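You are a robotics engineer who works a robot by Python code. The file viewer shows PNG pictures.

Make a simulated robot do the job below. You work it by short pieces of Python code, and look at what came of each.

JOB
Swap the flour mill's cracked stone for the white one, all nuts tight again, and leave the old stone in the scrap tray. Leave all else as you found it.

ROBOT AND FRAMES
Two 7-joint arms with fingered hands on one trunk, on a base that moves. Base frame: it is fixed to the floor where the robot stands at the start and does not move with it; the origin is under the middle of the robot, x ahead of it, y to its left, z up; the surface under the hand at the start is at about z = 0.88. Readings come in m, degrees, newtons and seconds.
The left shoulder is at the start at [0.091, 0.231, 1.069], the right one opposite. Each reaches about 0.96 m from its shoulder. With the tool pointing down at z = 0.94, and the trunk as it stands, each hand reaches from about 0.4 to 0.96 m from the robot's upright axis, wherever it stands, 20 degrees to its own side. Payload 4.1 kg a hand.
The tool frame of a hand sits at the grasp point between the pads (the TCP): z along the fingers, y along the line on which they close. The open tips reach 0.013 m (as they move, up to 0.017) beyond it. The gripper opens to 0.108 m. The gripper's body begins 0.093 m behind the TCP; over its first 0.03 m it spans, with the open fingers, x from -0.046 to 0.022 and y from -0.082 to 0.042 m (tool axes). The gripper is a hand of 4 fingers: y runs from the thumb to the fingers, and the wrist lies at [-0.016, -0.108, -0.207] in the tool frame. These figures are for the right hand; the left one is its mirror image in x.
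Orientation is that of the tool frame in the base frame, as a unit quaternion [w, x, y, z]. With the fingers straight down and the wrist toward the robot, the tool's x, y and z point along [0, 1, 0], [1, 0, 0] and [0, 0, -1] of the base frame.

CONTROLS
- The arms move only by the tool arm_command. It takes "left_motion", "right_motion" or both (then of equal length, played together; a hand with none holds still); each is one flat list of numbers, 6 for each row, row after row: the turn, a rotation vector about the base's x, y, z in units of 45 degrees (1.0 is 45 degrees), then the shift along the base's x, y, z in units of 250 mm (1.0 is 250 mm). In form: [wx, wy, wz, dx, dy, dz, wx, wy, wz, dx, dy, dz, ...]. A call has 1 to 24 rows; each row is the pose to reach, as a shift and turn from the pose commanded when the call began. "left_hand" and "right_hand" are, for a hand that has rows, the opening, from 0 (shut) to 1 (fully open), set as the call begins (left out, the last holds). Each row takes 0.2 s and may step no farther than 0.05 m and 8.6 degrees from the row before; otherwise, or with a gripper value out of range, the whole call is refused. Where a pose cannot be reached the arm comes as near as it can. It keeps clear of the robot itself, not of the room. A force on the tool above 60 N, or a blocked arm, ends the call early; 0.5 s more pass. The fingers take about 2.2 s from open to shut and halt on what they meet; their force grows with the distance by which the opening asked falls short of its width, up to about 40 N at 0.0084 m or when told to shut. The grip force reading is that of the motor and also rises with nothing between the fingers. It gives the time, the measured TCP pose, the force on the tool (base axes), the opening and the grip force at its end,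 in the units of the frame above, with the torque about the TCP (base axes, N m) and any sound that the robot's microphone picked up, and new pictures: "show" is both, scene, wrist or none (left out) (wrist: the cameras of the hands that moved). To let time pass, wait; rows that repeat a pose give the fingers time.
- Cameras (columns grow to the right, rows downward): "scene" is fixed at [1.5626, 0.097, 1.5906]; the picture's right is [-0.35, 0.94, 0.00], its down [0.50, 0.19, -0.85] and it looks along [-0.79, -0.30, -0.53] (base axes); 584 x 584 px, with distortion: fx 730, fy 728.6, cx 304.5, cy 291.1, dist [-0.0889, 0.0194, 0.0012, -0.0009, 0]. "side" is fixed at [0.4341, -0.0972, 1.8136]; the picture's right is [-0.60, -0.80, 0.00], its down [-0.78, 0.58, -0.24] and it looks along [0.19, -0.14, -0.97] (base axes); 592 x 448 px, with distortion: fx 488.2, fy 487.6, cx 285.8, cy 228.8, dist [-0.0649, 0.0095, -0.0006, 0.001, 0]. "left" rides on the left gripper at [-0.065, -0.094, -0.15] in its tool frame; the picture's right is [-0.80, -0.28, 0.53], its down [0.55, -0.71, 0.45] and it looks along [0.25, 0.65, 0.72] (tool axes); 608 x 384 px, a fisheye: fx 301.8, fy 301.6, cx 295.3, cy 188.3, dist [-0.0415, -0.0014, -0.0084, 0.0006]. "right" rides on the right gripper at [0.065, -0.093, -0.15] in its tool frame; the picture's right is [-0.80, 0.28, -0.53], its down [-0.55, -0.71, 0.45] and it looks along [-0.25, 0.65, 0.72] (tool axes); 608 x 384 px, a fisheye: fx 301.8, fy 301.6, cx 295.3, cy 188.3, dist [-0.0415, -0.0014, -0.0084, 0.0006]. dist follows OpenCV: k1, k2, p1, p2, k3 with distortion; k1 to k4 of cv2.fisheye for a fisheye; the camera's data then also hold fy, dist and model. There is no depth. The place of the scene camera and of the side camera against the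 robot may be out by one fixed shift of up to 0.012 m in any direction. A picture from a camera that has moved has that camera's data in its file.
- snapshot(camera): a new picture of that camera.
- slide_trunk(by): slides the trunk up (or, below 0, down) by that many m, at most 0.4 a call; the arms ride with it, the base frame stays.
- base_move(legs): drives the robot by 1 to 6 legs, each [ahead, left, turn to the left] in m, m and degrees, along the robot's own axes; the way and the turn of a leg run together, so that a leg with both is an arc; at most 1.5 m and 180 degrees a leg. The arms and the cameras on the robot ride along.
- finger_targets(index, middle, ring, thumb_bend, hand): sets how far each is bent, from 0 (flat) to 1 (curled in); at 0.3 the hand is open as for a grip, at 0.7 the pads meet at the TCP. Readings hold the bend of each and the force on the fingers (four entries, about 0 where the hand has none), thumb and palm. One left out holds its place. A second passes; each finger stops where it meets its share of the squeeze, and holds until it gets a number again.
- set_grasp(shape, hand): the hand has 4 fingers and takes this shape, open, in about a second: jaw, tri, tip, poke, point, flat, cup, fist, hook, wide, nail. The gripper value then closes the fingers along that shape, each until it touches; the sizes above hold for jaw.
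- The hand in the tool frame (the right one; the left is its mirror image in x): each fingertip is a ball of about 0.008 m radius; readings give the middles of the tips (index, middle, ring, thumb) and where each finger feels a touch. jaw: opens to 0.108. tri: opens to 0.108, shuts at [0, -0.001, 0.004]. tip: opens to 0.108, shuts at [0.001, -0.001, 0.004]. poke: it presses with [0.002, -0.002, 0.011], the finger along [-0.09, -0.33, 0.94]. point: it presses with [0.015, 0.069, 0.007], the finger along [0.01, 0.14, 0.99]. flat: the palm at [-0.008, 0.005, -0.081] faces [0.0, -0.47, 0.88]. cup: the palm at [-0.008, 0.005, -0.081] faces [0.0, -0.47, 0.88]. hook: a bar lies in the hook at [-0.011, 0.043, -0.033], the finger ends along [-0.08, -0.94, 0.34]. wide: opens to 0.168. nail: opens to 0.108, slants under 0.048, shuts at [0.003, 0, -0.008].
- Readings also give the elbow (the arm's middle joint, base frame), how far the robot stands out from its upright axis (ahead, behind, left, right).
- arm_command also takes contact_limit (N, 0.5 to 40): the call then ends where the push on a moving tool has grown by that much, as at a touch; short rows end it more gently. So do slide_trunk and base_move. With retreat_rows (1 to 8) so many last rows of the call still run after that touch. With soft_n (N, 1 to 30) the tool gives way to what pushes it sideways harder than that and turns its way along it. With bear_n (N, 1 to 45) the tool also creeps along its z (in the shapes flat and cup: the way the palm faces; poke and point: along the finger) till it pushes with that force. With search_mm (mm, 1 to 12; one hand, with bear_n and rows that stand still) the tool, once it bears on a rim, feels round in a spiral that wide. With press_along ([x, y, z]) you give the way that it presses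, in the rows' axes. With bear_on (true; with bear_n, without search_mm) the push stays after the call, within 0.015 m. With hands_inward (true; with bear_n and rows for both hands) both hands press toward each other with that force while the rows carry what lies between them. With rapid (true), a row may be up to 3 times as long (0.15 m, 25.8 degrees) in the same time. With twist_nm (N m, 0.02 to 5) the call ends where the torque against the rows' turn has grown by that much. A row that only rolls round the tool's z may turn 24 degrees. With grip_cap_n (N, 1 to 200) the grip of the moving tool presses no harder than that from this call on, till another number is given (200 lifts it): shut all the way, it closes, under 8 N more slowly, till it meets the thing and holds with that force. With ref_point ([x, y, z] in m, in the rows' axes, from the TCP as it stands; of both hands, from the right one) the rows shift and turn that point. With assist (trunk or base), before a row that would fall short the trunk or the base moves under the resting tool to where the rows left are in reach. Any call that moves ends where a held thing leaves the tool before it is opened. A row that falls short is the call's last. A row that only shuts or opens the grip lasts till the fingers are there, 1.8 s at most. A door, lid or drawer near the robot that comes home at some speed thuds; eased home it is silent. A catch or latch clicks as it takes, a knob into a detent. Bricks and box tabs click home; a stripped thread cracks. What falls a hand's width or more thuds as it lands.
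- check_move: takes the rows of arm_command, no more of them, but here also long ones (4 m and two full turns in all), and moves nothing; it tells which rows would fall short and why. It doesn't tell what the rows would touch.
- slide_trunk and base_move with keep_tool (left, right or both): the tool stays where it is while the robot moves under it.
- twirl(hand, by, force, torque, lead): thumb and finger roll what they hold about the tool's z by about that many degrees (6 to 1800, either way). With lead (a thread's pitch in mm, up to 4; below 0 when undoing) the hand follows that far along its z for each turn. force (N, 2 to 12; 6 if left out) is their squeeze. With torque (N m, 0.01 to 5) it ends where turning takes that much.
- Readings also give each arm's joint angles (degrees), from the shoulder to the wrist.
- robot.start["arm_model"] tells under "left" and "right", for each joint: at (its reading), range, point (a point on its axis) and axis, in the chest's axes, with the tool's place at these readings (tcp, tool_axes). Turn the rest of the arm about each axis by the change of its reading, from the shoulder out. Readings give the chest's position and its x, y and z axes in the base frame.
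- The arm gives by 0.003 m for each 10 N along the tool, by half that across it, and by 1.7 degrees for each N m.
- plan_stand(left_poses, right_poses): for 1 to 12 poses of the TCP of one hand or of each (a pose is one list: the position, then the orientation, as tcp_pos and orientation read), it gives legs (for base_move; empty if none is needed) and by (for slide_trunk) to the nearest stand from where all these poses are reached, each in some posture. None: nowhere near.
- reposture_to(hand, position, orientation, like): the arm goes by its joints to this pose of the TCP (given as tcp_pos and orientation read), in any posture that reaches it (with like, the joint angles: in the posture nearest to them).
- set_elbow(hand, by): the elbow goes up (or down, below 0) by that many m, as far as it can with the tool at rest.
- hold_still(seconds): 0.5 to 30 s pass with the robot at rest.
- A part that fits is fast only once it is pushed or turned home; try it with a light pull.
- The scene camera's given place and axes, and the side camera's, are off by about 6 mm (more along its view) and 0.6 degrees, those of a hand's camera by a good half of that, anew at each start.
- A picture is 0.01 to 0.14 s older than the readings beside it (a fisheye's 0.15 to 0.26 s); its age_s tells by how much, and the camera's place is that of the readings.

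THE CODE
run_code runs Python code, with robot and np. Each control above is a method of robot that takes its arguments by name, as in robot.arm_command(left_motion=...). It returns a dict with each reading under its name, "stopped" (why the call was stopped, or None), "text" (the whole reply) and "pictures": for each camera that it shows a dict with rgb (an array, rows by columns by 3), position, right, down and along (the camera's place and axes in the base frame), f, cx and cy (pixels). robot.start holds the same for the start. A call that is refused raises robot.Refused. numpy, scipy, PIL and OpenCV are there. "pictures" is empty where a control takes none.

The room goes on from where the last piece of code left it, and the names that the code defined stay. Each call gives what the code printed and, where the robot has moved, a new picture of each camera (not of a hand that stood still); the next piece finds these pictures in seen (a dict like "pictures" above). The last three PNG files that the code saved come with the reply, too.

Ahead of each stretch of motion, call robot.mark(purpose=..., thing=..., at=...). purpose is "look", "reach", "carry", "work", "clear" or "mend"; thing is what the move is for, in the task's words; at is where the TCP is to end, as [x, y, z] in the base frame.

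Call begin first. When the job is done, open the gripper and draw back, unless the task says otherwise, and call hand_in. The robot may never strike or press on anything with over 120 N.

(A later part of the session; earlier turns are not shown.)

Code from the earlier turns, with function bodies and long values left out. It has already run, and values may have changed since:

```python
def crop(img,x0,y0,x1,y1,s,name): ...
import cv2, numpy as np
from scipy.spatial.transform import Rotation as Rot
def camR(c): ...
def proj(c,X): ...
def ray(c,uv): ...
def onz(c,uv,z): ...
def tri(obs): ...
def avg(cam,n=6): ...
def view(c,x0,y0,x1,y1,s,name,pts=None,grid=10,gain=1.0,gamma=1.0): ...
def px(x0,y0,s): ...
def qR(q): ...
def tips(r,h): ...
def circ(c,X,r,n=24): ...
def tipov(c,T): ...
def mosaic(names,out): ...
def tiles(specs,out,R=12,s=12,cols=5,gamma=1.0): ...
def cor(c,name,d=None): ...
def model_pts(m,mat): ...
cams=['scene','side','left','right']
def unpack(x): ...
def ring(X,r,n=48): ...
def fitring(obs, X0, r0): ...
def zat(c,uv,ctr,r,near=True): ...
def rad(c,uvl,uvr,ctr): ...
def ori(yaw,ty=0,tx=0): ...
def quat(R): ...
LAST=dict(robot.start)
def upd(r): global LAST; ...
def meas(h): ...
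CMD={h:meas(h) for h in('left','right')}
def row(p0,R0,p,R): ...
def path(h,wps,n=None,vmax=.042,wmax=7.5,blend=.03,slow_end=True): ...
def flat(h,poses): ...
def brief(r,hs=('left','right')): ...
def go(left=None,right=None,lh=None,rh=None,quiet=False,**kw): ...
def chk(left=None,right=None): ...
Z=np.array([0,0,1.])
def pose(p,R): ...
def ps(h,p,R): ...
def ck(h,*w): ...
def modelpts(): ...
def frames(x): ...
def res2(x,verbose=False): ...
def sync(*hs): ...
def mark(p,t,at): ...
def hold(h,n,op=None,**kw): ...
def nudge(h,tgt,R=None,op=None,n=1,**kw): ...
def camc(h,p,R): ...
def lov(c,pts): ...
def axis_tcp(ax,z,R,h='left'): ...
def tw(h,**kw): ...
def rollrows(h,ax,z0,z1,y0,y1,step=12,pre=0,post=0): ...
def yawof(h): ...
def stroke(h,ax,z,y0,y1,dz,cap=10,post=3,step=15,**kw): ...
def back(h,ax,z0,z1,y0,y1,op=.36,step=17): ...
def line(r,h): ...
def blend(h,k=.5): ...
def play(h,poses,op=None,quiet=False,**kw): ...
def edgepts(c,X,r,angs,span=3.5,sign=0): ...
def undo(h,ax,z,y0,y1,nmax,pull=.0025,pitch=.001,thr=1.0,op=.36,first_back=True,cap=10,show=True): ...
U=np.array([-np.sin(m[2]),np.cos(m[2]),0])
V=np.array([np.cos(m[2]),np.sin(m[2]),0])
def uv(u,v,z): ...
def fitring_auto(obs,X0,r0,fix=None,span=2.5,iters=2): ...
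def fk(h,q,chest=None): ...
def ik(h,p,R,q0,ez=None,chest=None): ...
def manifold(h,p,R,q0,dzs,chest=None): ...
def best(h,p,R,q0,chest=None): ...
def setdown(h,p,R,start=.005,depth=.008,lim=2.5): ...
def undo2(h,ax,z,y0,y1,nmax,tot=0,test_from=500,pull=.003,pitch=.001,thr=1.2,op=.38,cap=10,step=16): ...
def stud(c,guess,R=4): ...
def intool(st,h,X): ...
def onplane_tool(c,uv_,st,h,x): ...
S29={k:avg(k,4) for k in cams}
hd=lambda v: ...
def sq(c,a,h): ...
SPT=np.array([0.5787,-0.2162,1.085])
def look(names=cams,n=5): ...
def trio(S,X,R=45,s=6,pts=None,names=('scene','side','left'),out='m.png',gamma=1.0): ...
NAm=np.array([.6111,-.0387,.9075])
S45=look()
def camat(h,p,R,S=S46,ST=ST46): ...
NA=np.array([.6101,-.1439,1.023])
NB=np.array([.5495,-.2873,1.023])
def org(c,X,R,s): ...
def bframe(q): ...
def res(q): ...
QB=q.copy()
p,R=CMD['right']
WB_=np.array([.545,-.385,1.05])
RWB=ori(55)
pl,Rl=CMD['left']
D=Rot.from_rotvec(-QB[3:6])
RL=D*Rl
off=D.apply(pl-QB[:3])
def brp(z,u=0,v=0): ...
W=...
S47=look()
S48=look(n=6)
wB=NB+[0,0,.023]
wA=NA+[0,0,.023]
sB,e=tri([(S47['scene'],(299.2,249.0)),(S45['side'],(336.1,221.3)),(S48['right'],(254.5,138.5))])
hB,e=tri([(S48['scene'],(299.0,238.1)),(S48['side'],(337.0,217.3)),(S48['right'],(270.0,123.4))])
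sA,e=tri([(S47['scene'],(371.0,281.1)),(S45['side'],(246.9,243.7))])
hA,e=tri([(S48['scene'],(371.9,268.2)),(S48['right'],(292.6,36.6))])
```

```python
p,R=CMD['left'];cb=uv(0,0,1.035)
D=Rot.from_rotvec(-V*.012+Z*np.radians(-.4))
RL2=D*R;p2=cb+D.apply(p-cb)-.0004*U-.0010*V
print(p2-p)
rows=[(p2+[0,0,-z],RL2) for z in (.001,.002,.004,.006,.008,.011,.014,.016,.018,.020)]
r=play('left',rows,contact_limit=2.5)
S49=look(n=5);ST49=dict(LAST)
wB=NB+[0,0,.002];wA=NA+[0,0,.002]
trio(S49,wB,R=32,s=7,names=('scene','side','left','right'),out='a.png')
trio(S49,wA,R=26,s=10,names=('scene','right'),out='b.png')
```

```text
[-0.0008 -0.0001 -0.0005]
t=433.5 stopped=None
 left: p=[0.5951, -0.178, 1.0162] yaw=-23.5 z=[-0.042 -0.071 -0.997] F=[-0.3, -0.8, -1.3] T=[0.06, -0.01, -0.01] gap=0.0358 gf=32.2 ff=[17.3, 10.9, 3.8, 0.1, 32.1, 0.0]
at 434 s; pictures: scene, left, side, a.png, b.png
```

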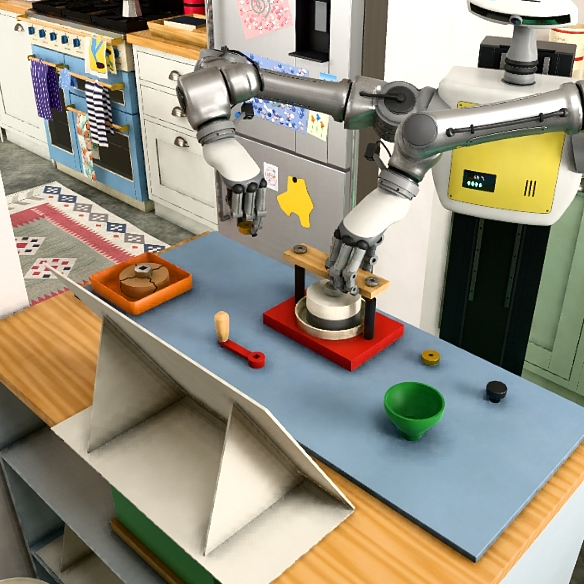

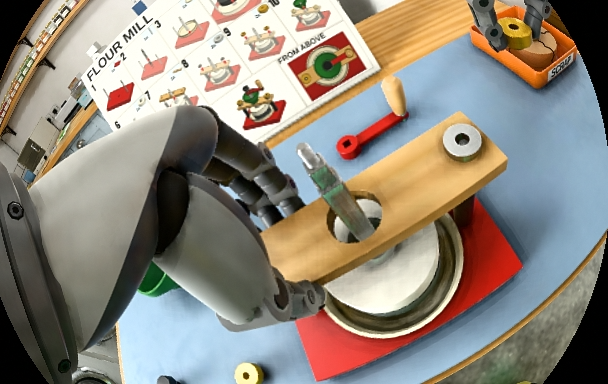

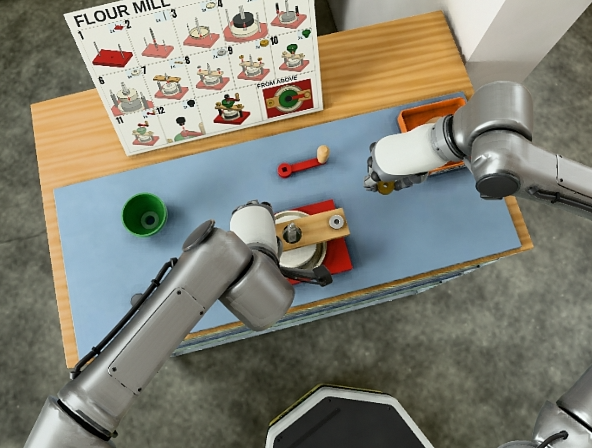

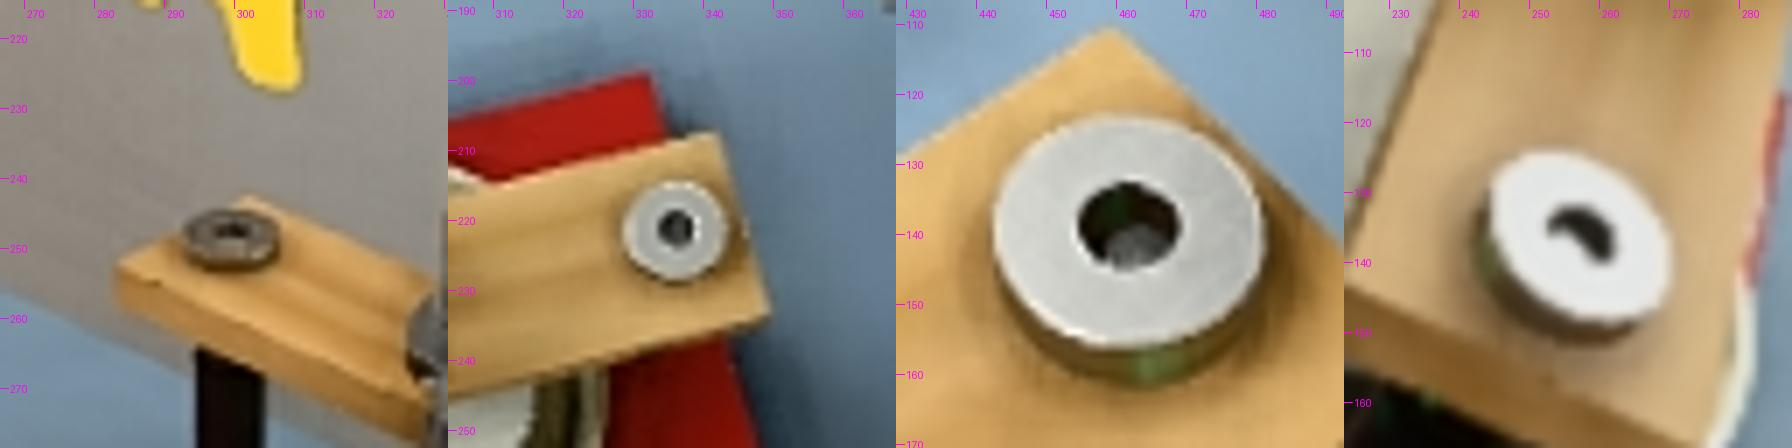

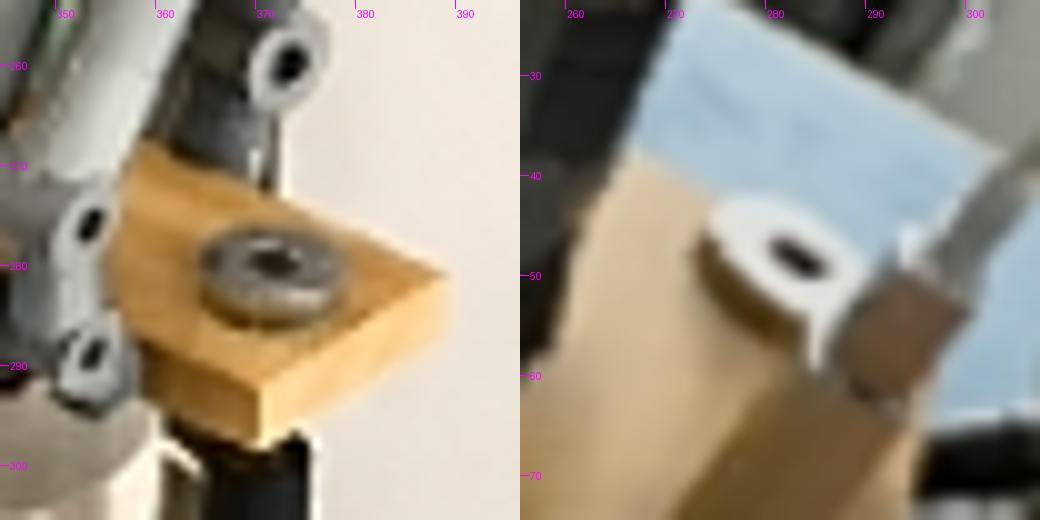

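```python
p,R=CMD['left']
rows=[(p+[0,0,-z],R) for z in (.002,.005,.008,.011,.014,.016,.018,.020,.022)]
r=play('left',rows,contact_limit=3)
S50=look(n=5);ST50=dict(LAST)
wB=NB+[0,0,-.012];wA=NA+[0,0,-.012]
trio(S50,wB,R=32,s=7,names=('scene','side','left','right'),out='a.png')
trio(S50,wA,R=26,s=10,names=('scene','right'),out='b.png')
```

```text
t=435.4 stopped=stopped in row 7 (left hand): the force on the tool changed by as much as was asked; the commanded pose now lies on the row's line, as far along as the tool got
 left: p=[0.5963, -0.179, 1.0031] yaw=-23.5 z=[-0.045 -0.073 -0.996] F=[0.7, 0.0, -2.0] T=[0.05, -0.02, 0.07] gap=0.0358 gf=31.7 ff=[18.0, 10.2, 4.4, 0.0, 32.1, 0.0]
at 435 s; pictures: scene, left, side, a.png, b.png
```

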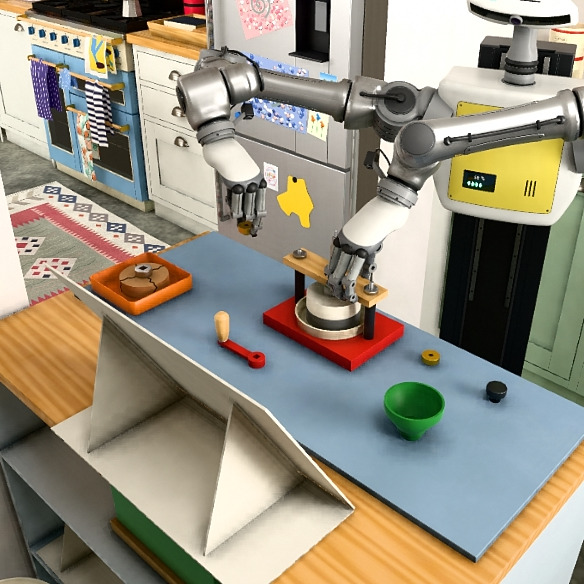

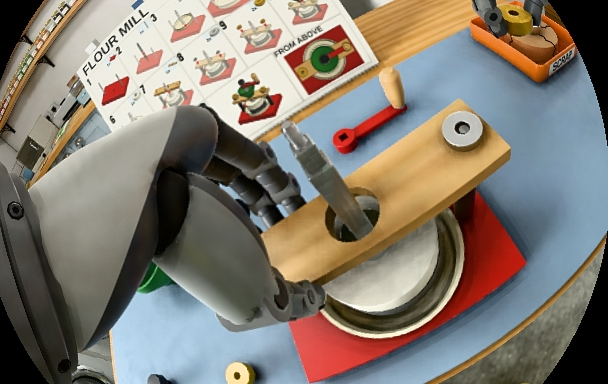

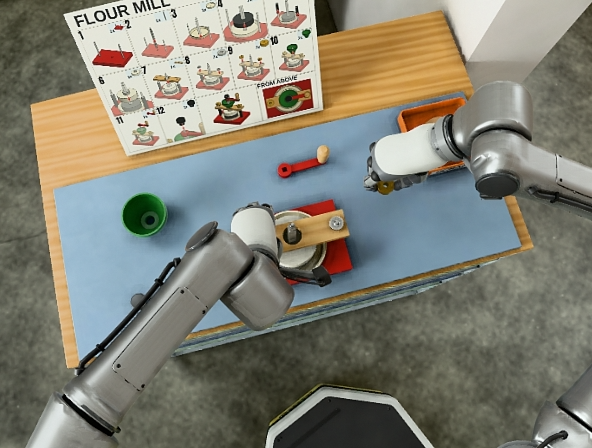

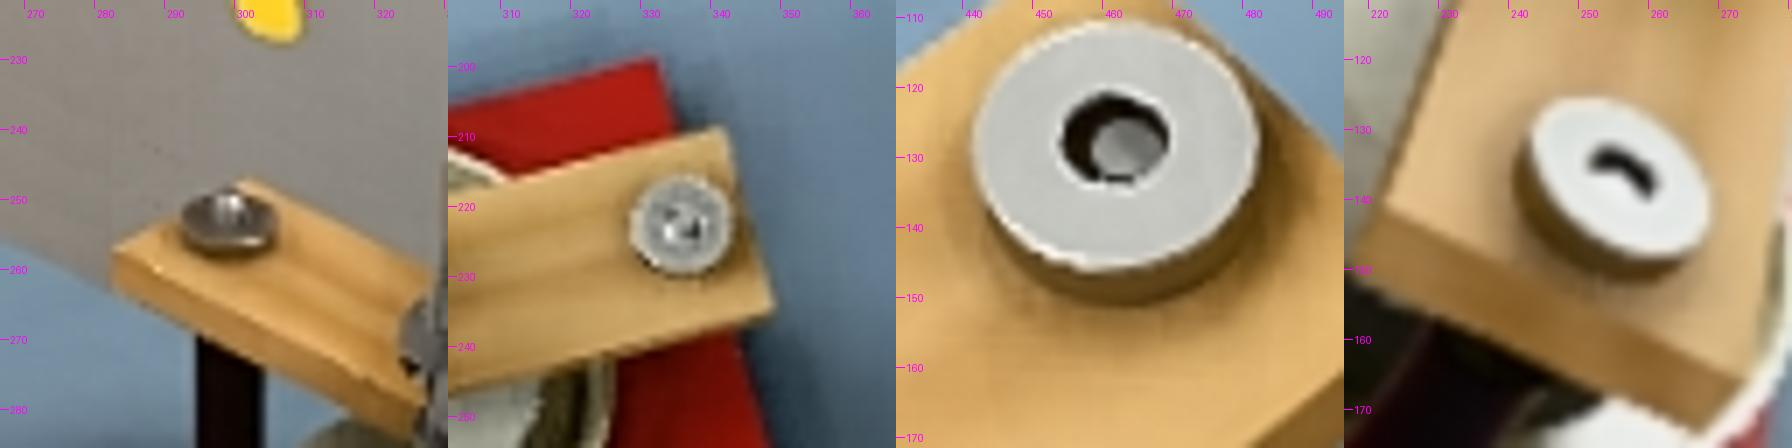

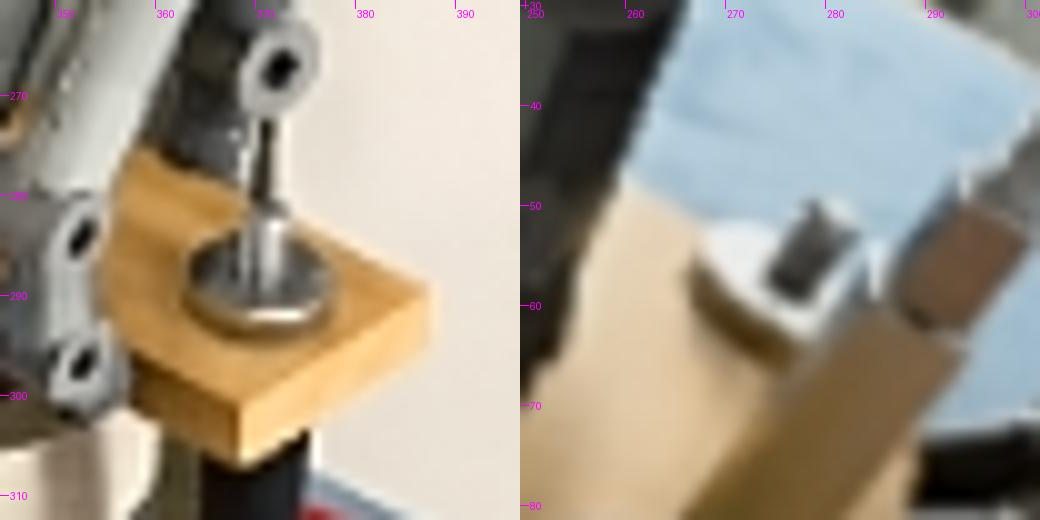

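```python
hB,e=tri([(S50['scene'],(299.2,252.6)),(S50['side'],(336.0,222.5)),(S50['right'],(256.2,136.8)),(S50['left'],(461.8,127.3))]);print('washer B',hB,e,(hB-sB)@U,(hB-sB)@V)
hA,e=tri([(S50['scene'],(370.4,288.3)),(S50['right'],(275.2,57.6))]);print('washer A',hA,e,(hA-sA)@U,(hA-sA)@V)
hB,e=tri([(S49['scene'],(299.6,247.8)),(S49['side'],(336.2,221.3)),(S49['right'],(257.2,136.2))]);print('washer B 49',hB,e,(hB-sB)@U,(hB-sB)@V)
hA,e=tri([(S49['scene'],(371.5,279.6)),(S49['right'],(283.2,48.3))]);print('washer A 49',hA,e,(hA-sA)@U,(hA-sA)@V)
view(S49['scene'],270,225,400,345,7,'/tmp/a.jpg');view(S50['scene'],270,225,400,345,7,'/tmp/b.jpg');mosaic(['/tmp/a.jpg','/tmp/b.jpg'],'m.png')
view(S49['right'],140,20,310,250,4,'/tmp/a.jpg');view(S50['right'],140,20,310,250,4,'/tmp/b.jpg');mosaic(['/tmp/a.jpg','/tmp/b.jpg'],'n.png')
```

```text
washer B [ 0.5509 -0.2869  1.0194] [array([ 0.1, -1.6]), array([-0.6, -1. ]), array([-1.2,  2.2]), array([-1.2,  3.5])] 0.001200134988108468 0.0010852626584933116
washer A [ 0.6086 -0.145   1.0089] [array([ 0.2, -0.1]), array([0.1, 0.3])] -0.0004767429087733207 -0.001176721133266386
washer B 49 [ 0.5497 -0.2871  1.0247] [array([-0.2,  0.1]), array([-0. , -0.1]), array([-0.4, -0.3])] 0.0005876905985872236 7.882622782770665e-05
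washer A 49 [ 0.6101 -0.1437  1.0259] [array([ 0.1, -0. ]), array([0. , 0.2])] 0.0012152244522203436 -0.0002698390441560981
at 435 s; pictures: m.png, n.png
```

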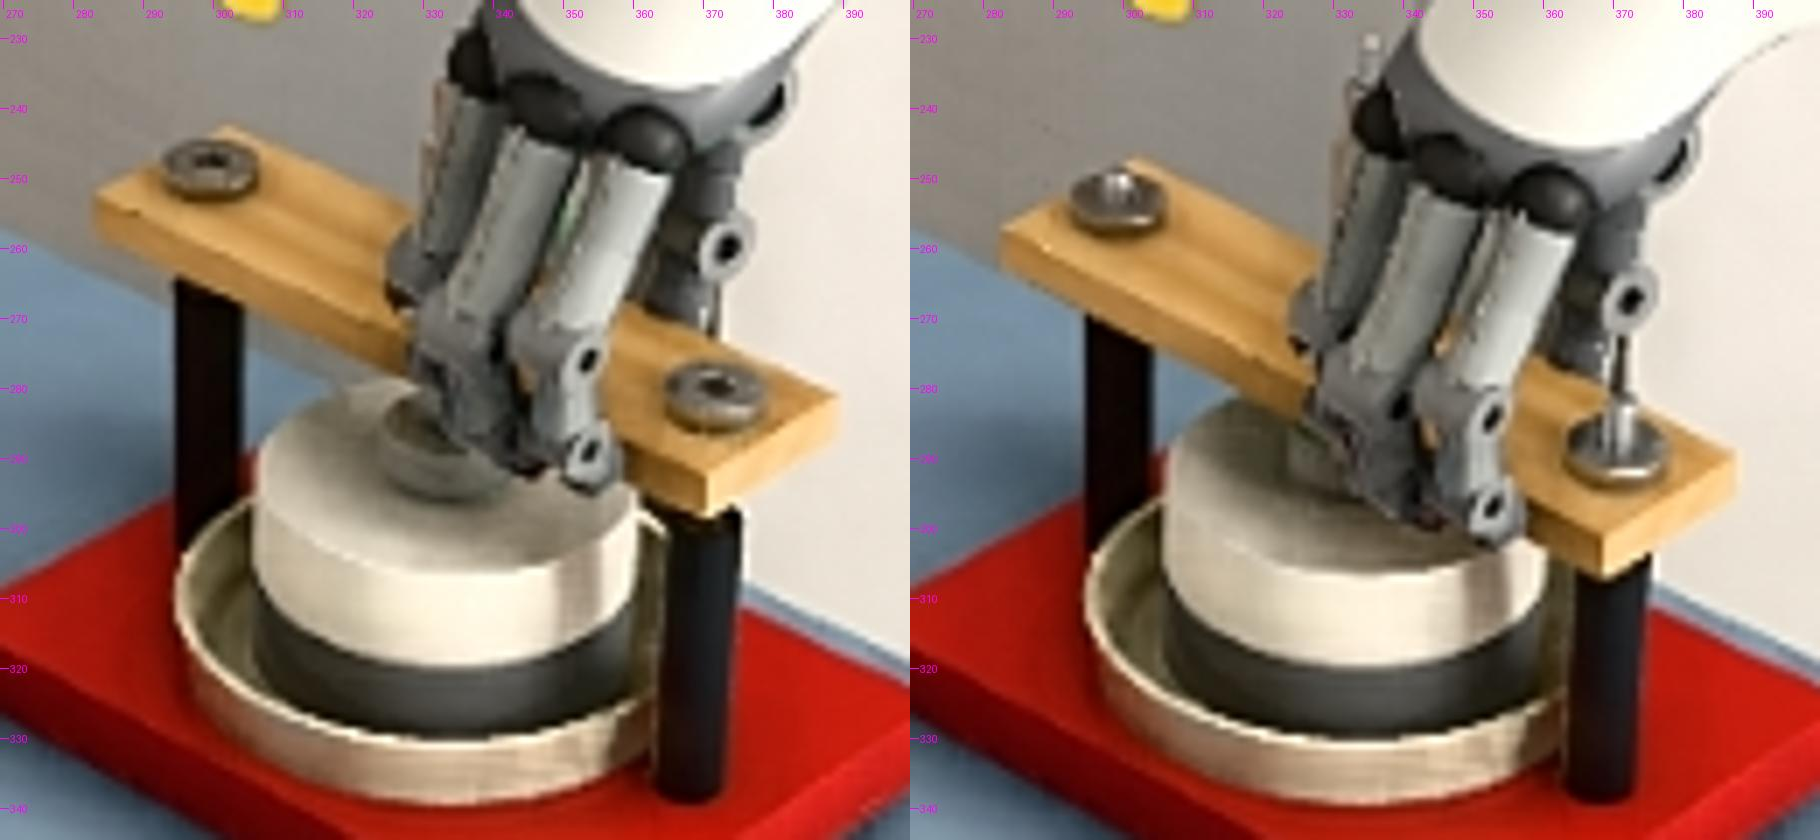

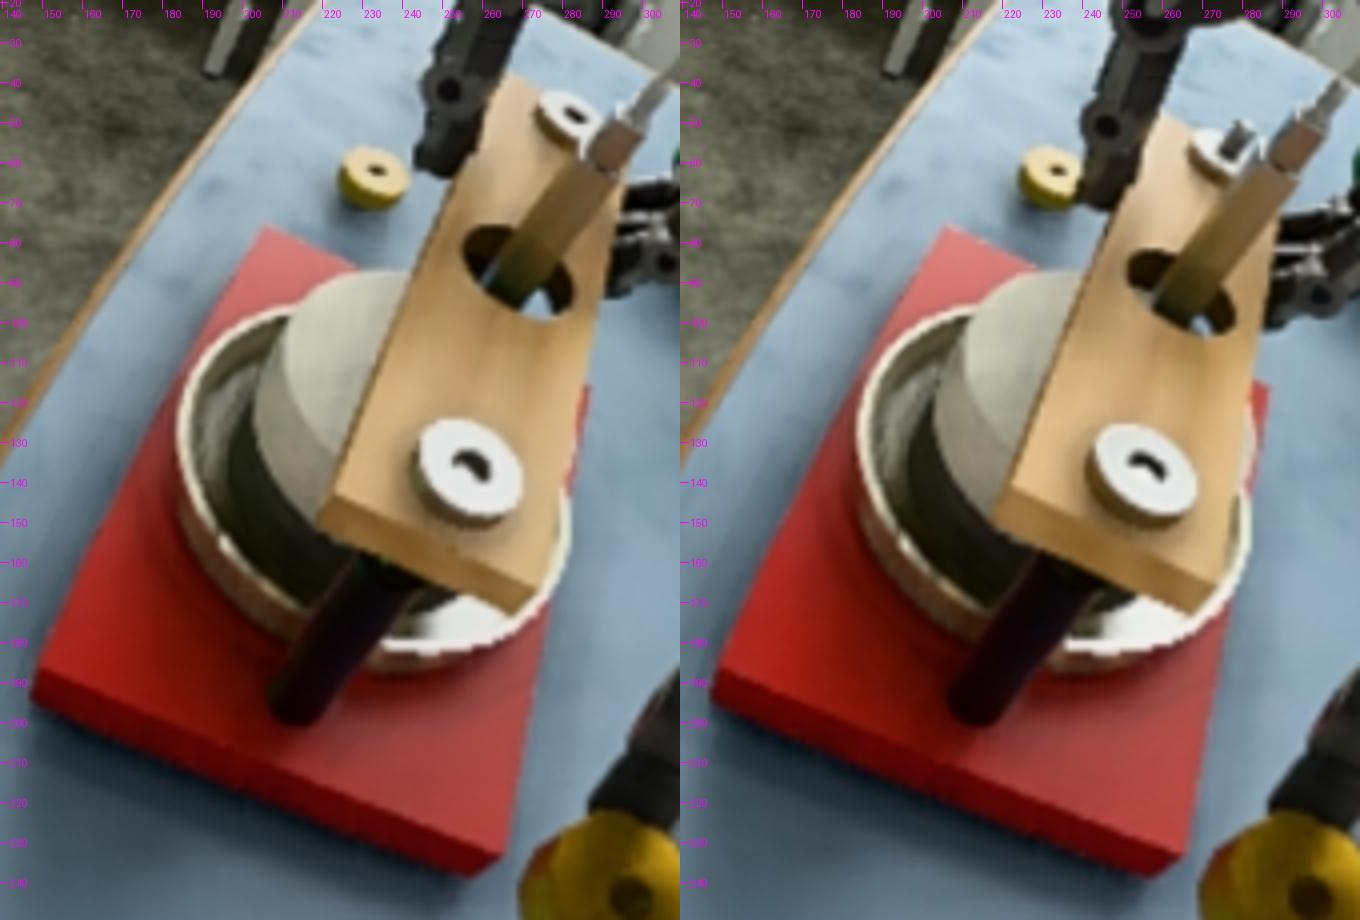

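```python
S51=look(n=3);ST51=dict(LAST)
print({n:S51[n].get('age_s') for n in cams},{n:S50[n].get('age_s') for n in cams})
trio(S51,wB,R=32,s=7,names=('scene','side','left','right'),out='a.png',pts=[sB])
trio(S51,wA,R=26,s=10,names=('scene','right'),out='b.png',pts=[sA])
```

```text
{'scene': 0.093, 'side': 0.09, 'left': 0.179, 'right': 0.217} {'scene': 0.093, 'side': 0.09, 'left': 0.179, 'right': 0.217}
at 435 s; pictures: a.png, b.png
```

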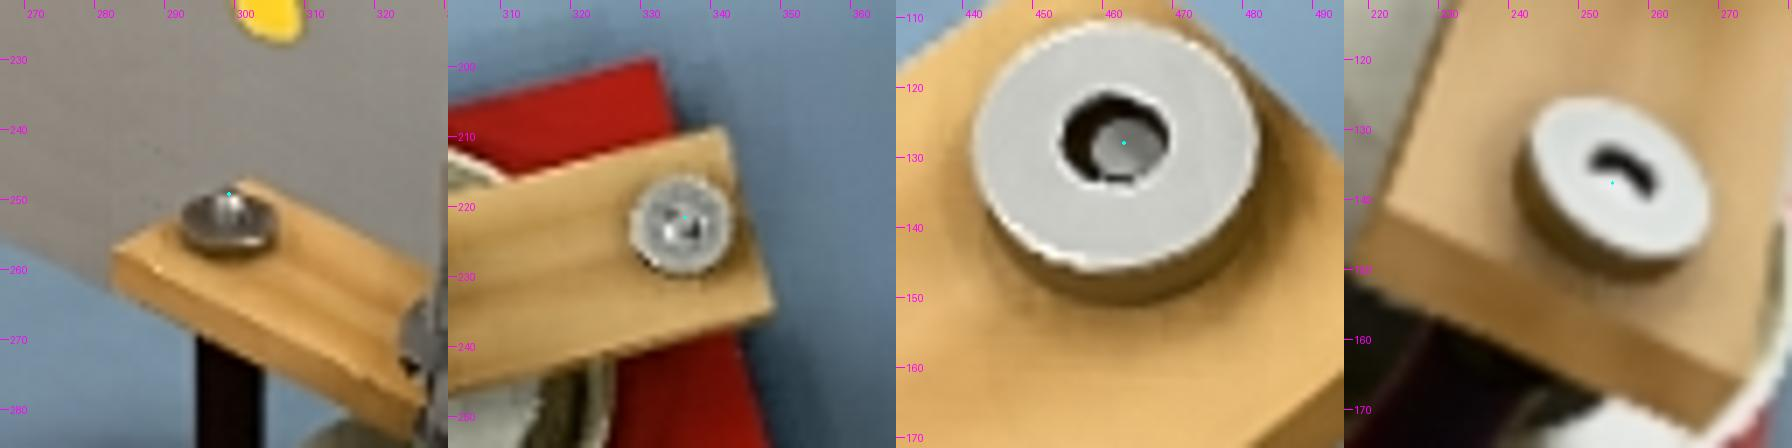

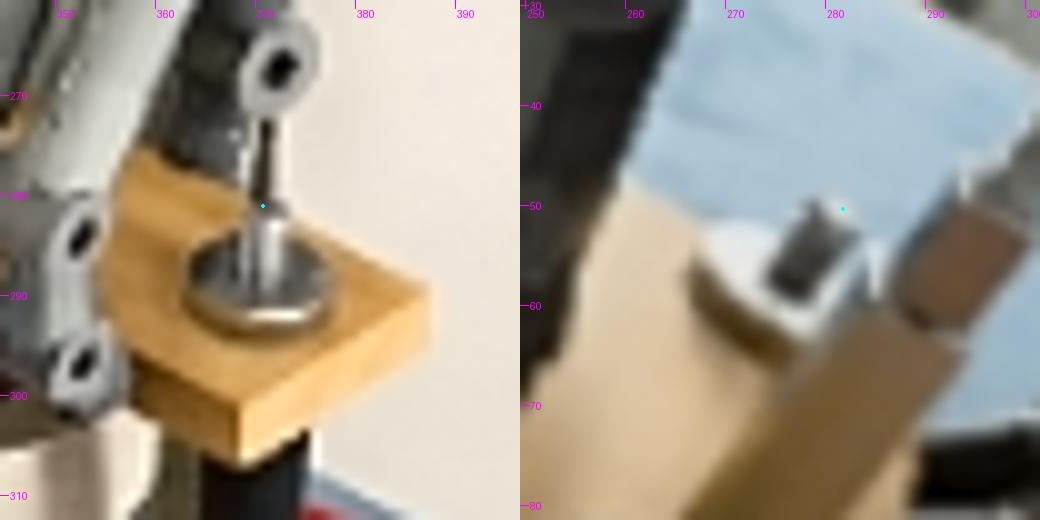

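```python
r=upd(robot.hold_still(seconds=0.5));brief(r)
S51=look(n=4);ST51=dict(LAST)
trio(S51,wB,R=32,s=7,names=('scene','side','left','right'),out='a.png',pts=[sB])
trio(S51,wA,R=26,s=10,names=('scene','right'),out='b.png',pts=[sA])
```

```text
t=435.9 stopped=None
 left: p=[0.5956, -0.1791, 1.0038] yaw=-23.4 z=[-0.041 -0.072 -0.997] F=[0.8, -0.5, -0.8] T=[0.05, -0.02, 0.06] gap=0.0358 gf=31.5 ff=[18.2, 10.4, 4.4, 0.0, 32.2, 0.0]
 right: p=[0.5447, -0.3854, 1.0485] yaw=55.1 z=[-0.003  0.005 -1.   ] F=[-0.4, 0.6, -0.3] T=[-0.01, 0.01, 0.0] gap=0.0234 gf=9.9 ff=[9.9, 0.0, 0.0, 0.1, 9.9, 0.0]
at 436 s; pictures: scene, side, a.png, b.png
```

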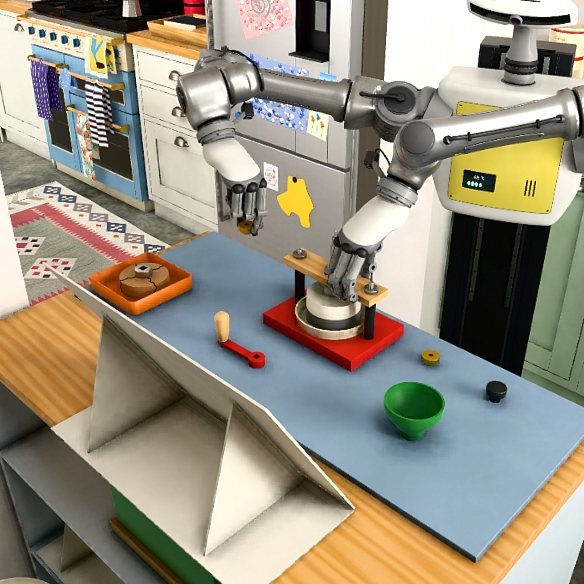

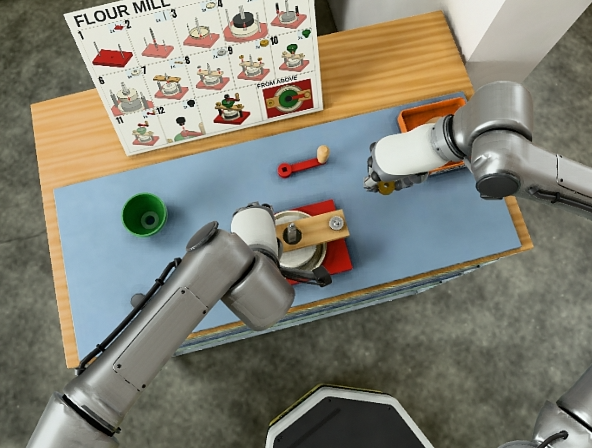

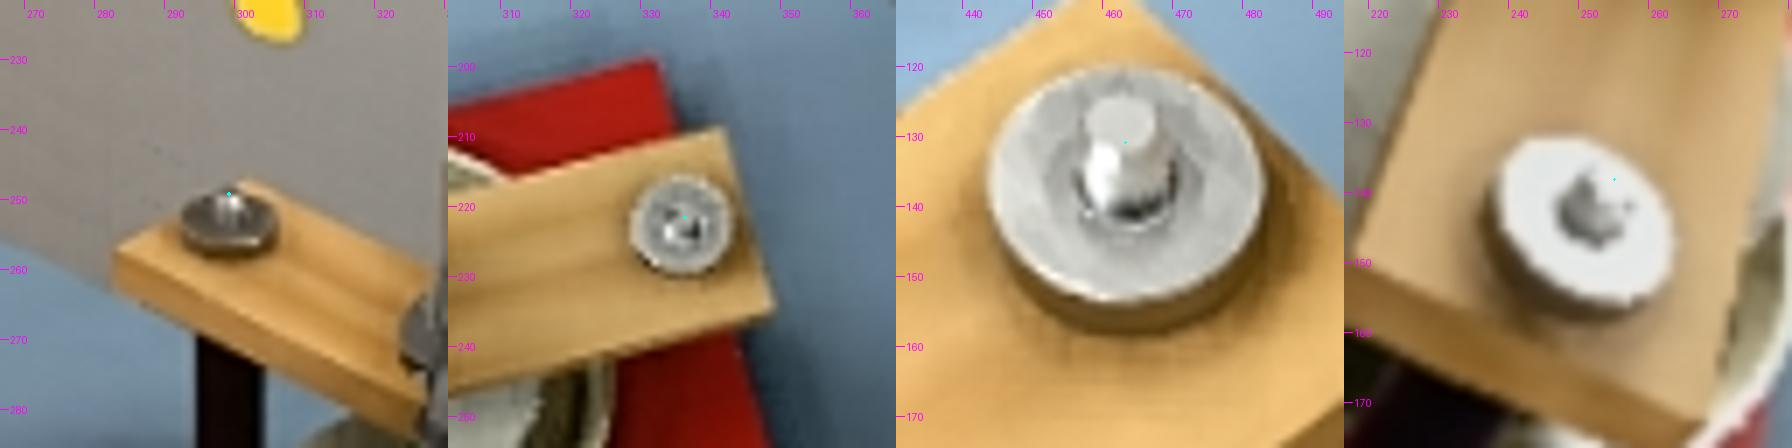

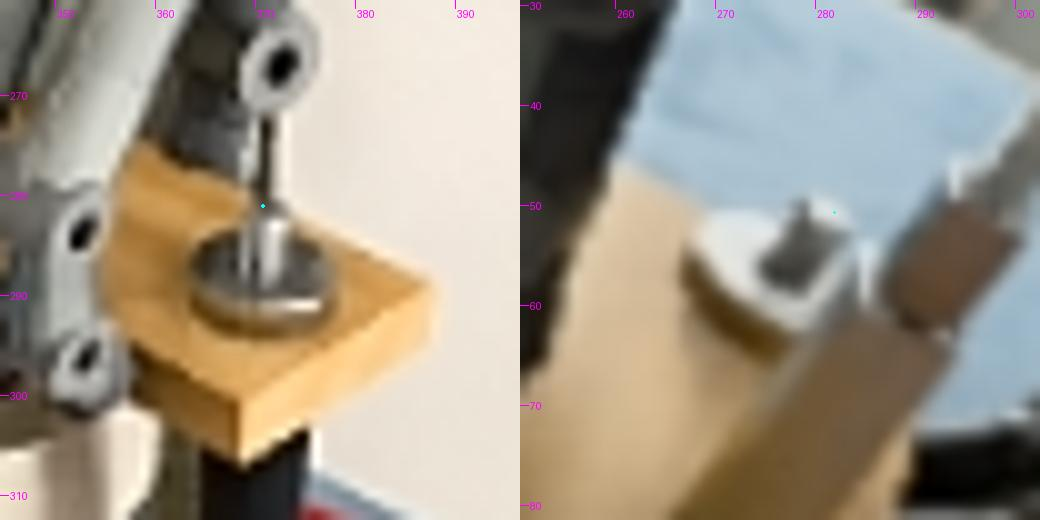

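```python
hB,e=tri([(S51['scene'],(299.2,252.8)),(S51['side'],(336.0,222.5)),(S51['right'],(251.0,143.0)),(S51['left'],(463.3,136.6))]);print('washer B',hB,e)
p,R=CMD['left'];cA=np.r_[sA[:2],1.0]
rows=[]
for k,dz in ((.3,0),(.65,.0005),(1,.001),(1,.0025),(1,.004),(1,.0055)):
    D=Rot.from_rotvec(k*(V*.034+Z*np.radians(.35)));rows.append((cA+D.apply(p-cA)-[0,0,dz],D*R))
r=play('left',rows,contact_limit=4)
r=upd(robot.hold_still(seconds=0.5));brief(r,['left']);print(r['left_mean force'])
S52=look(n=4);ST52=dict(LAST)
trio(S52,wB,R=32,s=7,names=('scene','side','left','right'),out='a.png',pts=[sB])
view(S52['scene'],270,225,400,345,7,'/tmp/a.jpg');view(S29['scene'],270,225,400,345,7,'/tmp/b.jpg');mosaic(['/tmp/a.jpg','/tmp/b.jpg'],'m.png')
```

```text
washer B [ 0.5495 -0.2879  1.0152] [array([-0.1, -0.1]), array([ 0.1, -0. ]), array([ 0.8, -0.1]), array([0.5, 1.5])]
t=437.9 stopped=stopped in row 6 (left hand): the force on the tool changed by as much as was asked; the commanded pose now lies on the row's line, as far along as the tool got
 left: p=[0.5961, -0.1802, 0.9986] yaw=-23.1 z=[-0.027 -0.042 -0.999] F=[0.4, 0.7, -0.1] T=[0.03, -0.06, -0.01] gap=0.0355 gf=32.3 ff=[17.8, 10.4, 4.7, 0.0, 32.6, 0.0]
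t=438.4 stopped=None
 left: p=[0.5971, -0.1787, 0.9994] yaw=-23.1 z=[-0.03  -0.041 -0.999] F=[-0.9, -0.3, 0.5] T=[0.01, -0.04, 0.01] gap=0.0355 gf=32.3 ff=[17.7, 10.2, 4.5, 0.1, 32.8, 0.0]
[0.08, 0.21, 0.47]
at 438 s; pictures: scene, left, side, a.png, m.png
```

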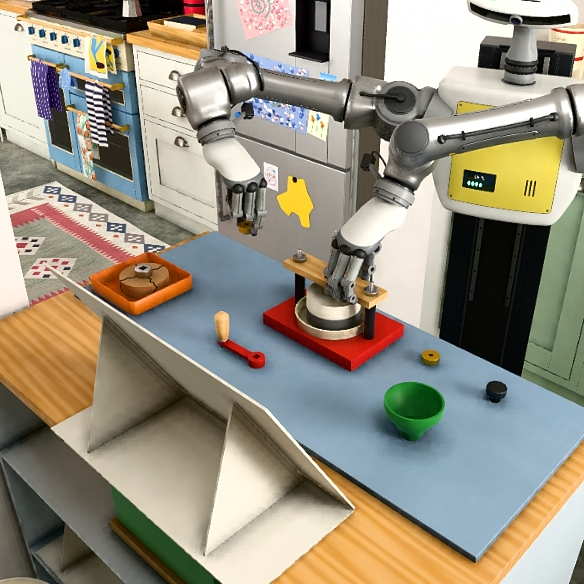

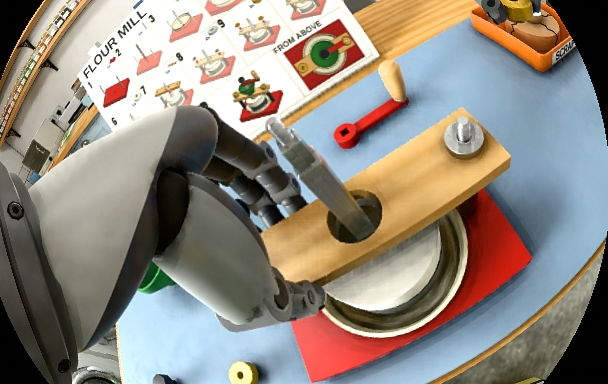

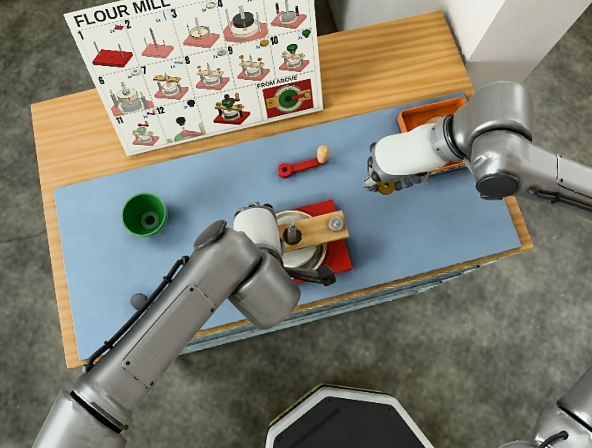

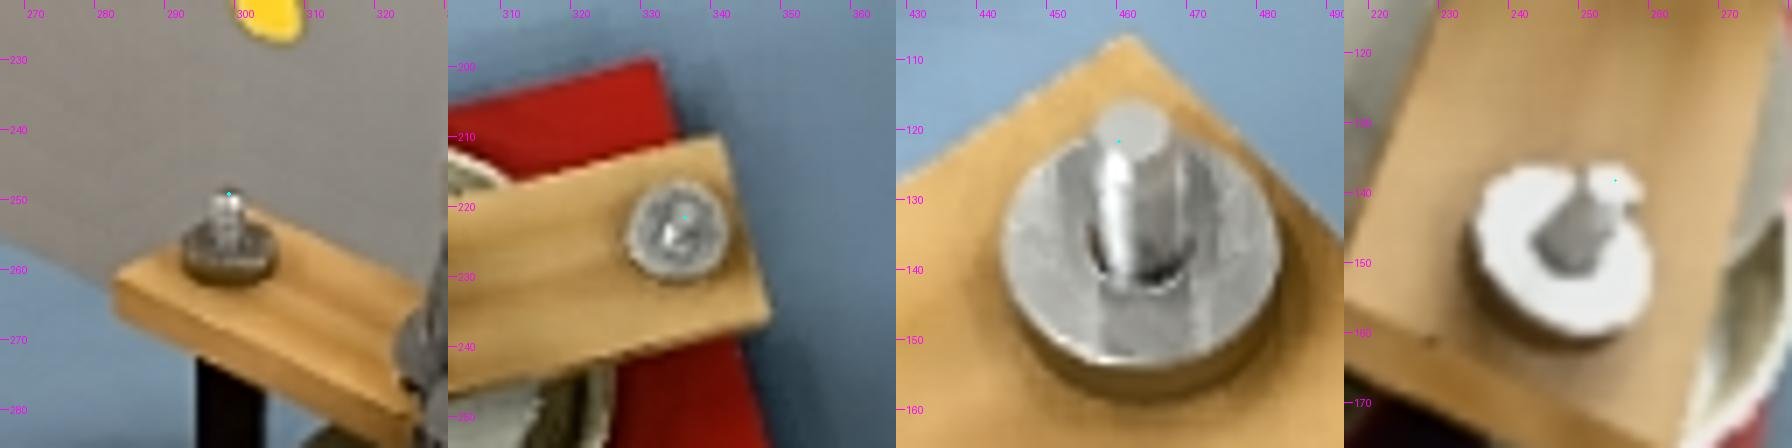

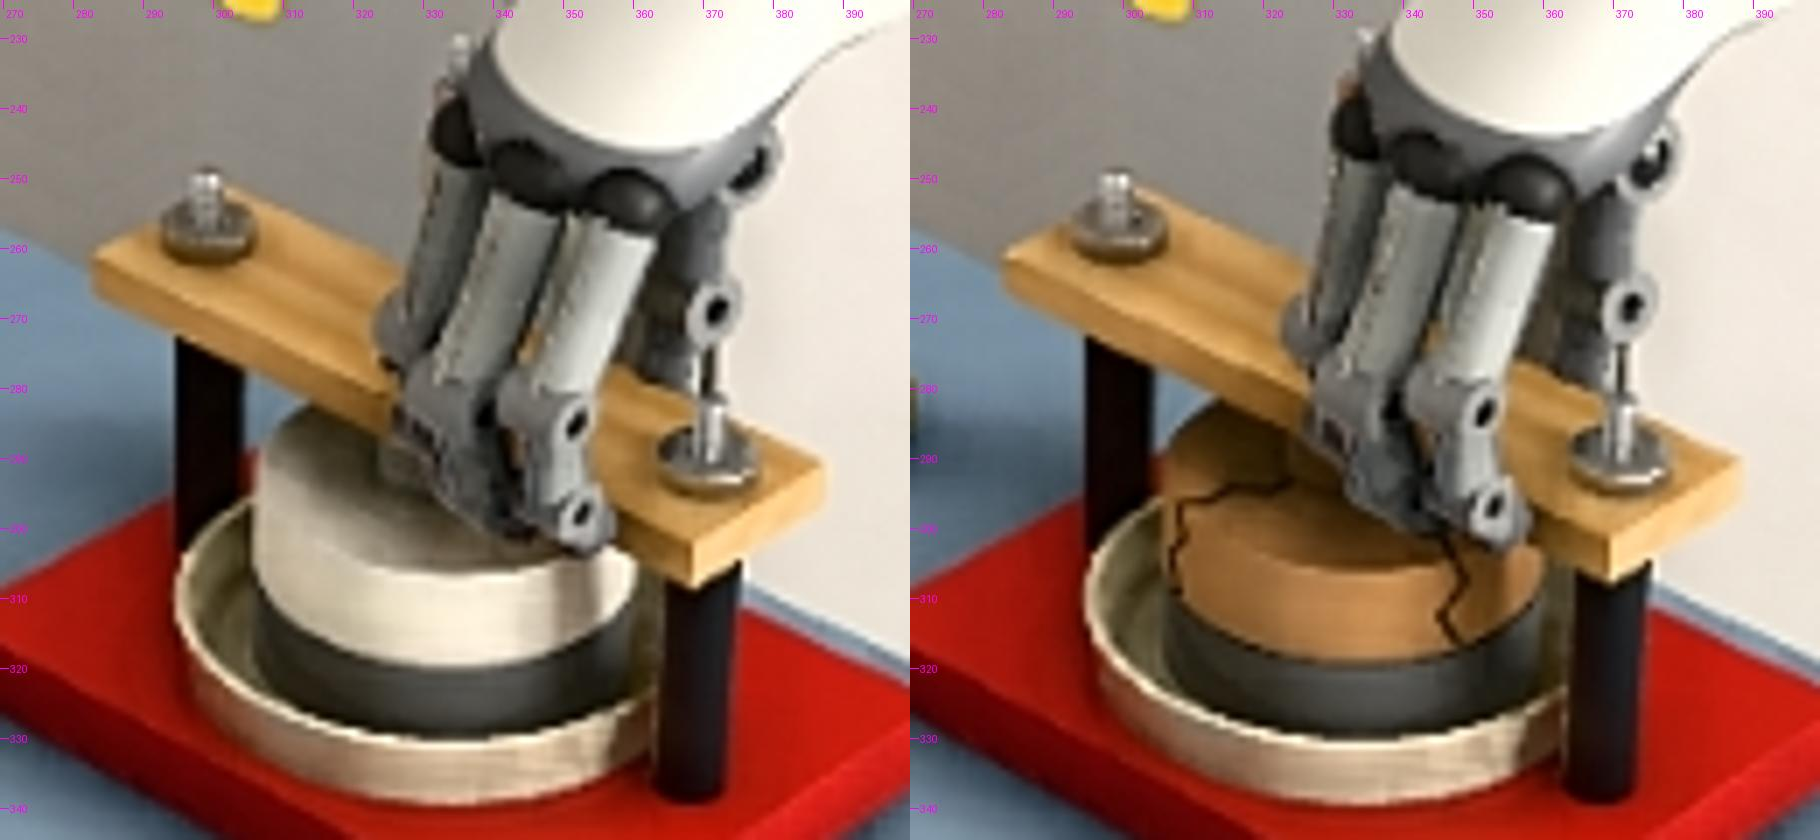

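```python
p,R=CMD['left']
RA=ori(0);hov=axis_tcp(NAm,.955,RA,'left')
W=[(p+[0,0,.055]+U*.05,R),(uv(.16,-.03,1.04),ori(-10)),(hov+[0,0,.025],RA),(hov,RA,.015)]
print(ck('left',(p+[0,0,.045],R),*[w[:2] for w in W],(hov-[0,0,.05],RA),(uv(.16,0,1.05),ori(0)),(NA+[0,0,.03],ori(70)),(NA,ori(70)),(NA,ori(0)),(NA,ori(-58))))
mark('clear','bridge',p+[0,0,.055]+U*.05)
play('left',[(p,R)]*4+[(p+[0,0,z],R) for z in(.004,.012,.025,.04)]+[(p+[0,0,.05]+U*.015,R)],op=.68,grip_cap_n=10)
mark('reach','thumb nut A',hov)
go(left=W,vmax=.03)
r=upd(robot.set_grasp(shape='tip',hand='left'))
S53=look();ST53=dict(LAST)
print(fitring_auto([(S53['left'],np.arange(0,360,8))],NAm,.0148,fix={2:.907}),LAST['left_tcp_pos'],CMD['left'][0])
trio(S53,uv(0,0,1.0),R=70,s=4,names=('scene','side','right'),out='m.png')
```

```text
every row is in reach
t=441.9 stopped=None
 left: p=[0.6006, -0.1643, 1.0504] yaw=-23.3 z=[-0.027 -0.042 -0.999] F=[0.6, 0.8, -0.3] T=[0.03, -0.01, 0.0] gap=0.0758 gf=0.0 ff=[0.0, 0.0, 0.0, 0.0, 0.1, 0.0]
t=444.2 stopped=None
 left: p=[0.6096, -0.0404, 0.9589] yaw=-0.0 z=[-0.006 -0.006 -1.   ] F=[-0.2, 0.3, 0.7] T=[-0.02, -0.02, 0.01] gap=0.0761 gf=0.0 ff=[0.0, 0.0, 0.0, 0.0, 0.0, 0.0]
(array([ 0.6097, -0.0384,  0.907 ,  0.0146]), np.float64(0.21), 45) [0.6096, -0.0406, 0.9591] [ 0.6111 -0.0399  0.9585]
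at 445 s; pictures: scene, left, side, m.png
```

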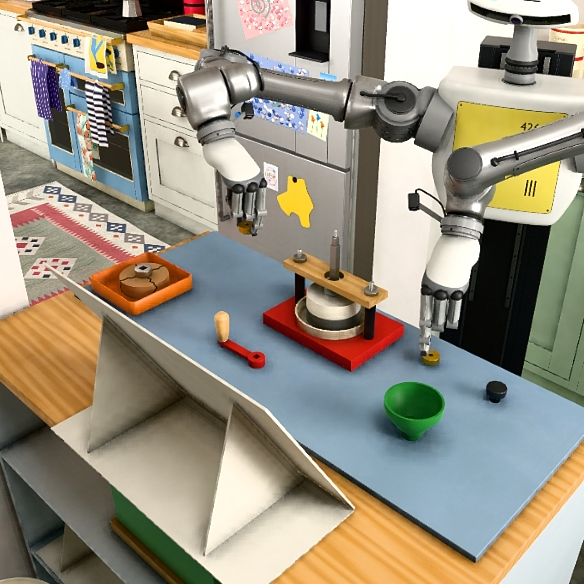

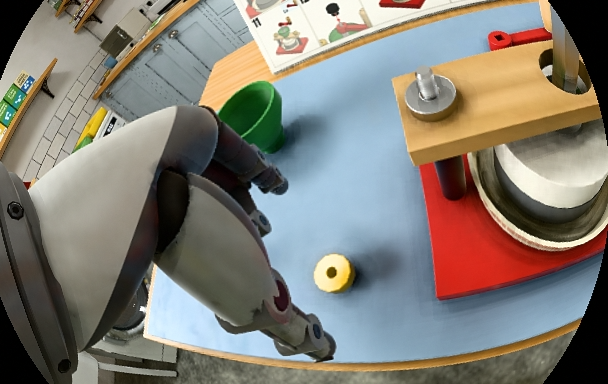

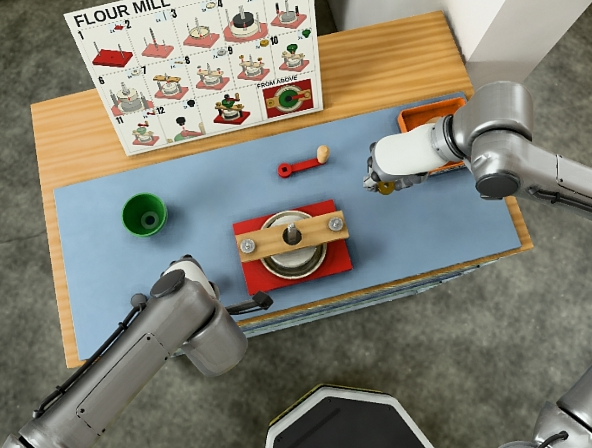

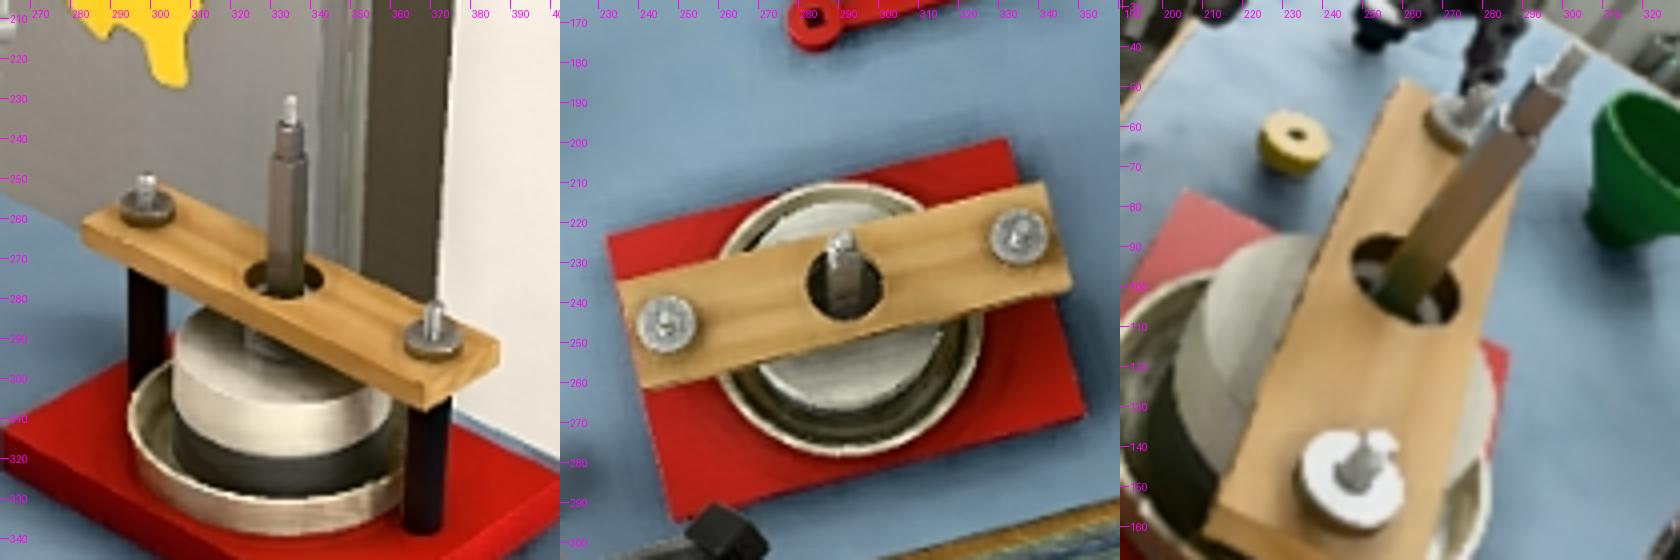

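```python
p,R=CMD['left']
tg=np.array([p[0]+.0008,p[1]+.0008,.9060])
mark('reach','thumb nut A',tg)
zs=[.95,.94,.93,.921,.914,.909,.906]
r=play('left',[(np.r_[tg[:2],z],R) for z in zs],op=.45)
S54=look(('left','scene'));ST54=dict(LAST)
print([(k,globals()[f'ST{k}']['left_tcp_pos'],globals()[f'ST{k}']['left_finger_gap']) for k in range(18,26) if f'ST{k}' in globals()])
view(S54['left'],255,195,345,305,7,'a.png')
```

```text
t=447.0 stopped=None
 left: p=[0.6122, -0.0381, 0.9078] yaw=-0.0 z=[-0.006 -0.006 -1.   ] F=[0.8, 0.6, 0.0] T=[-0.01, 0.0, 0.02] gap=0.0481 gf=0.1 ff=[0.0, 0.0, 0.0, 0.0, 0.1, 0.0]
[(18, [0.7878, -0.0313, 0.9529], 0.0756), (19, [0.6086, -0.1452, 1.045], 0.0454), (21, [0.6109, -0.1434, 1.0264], 0.0279), (22, [0.6098, -0.1437, 1.0518], 0.0257), (25, [0.6223, -0.0189, 1.0598], 0.0434)]
at 447 s; pictures: scene, left, side, a.png
```

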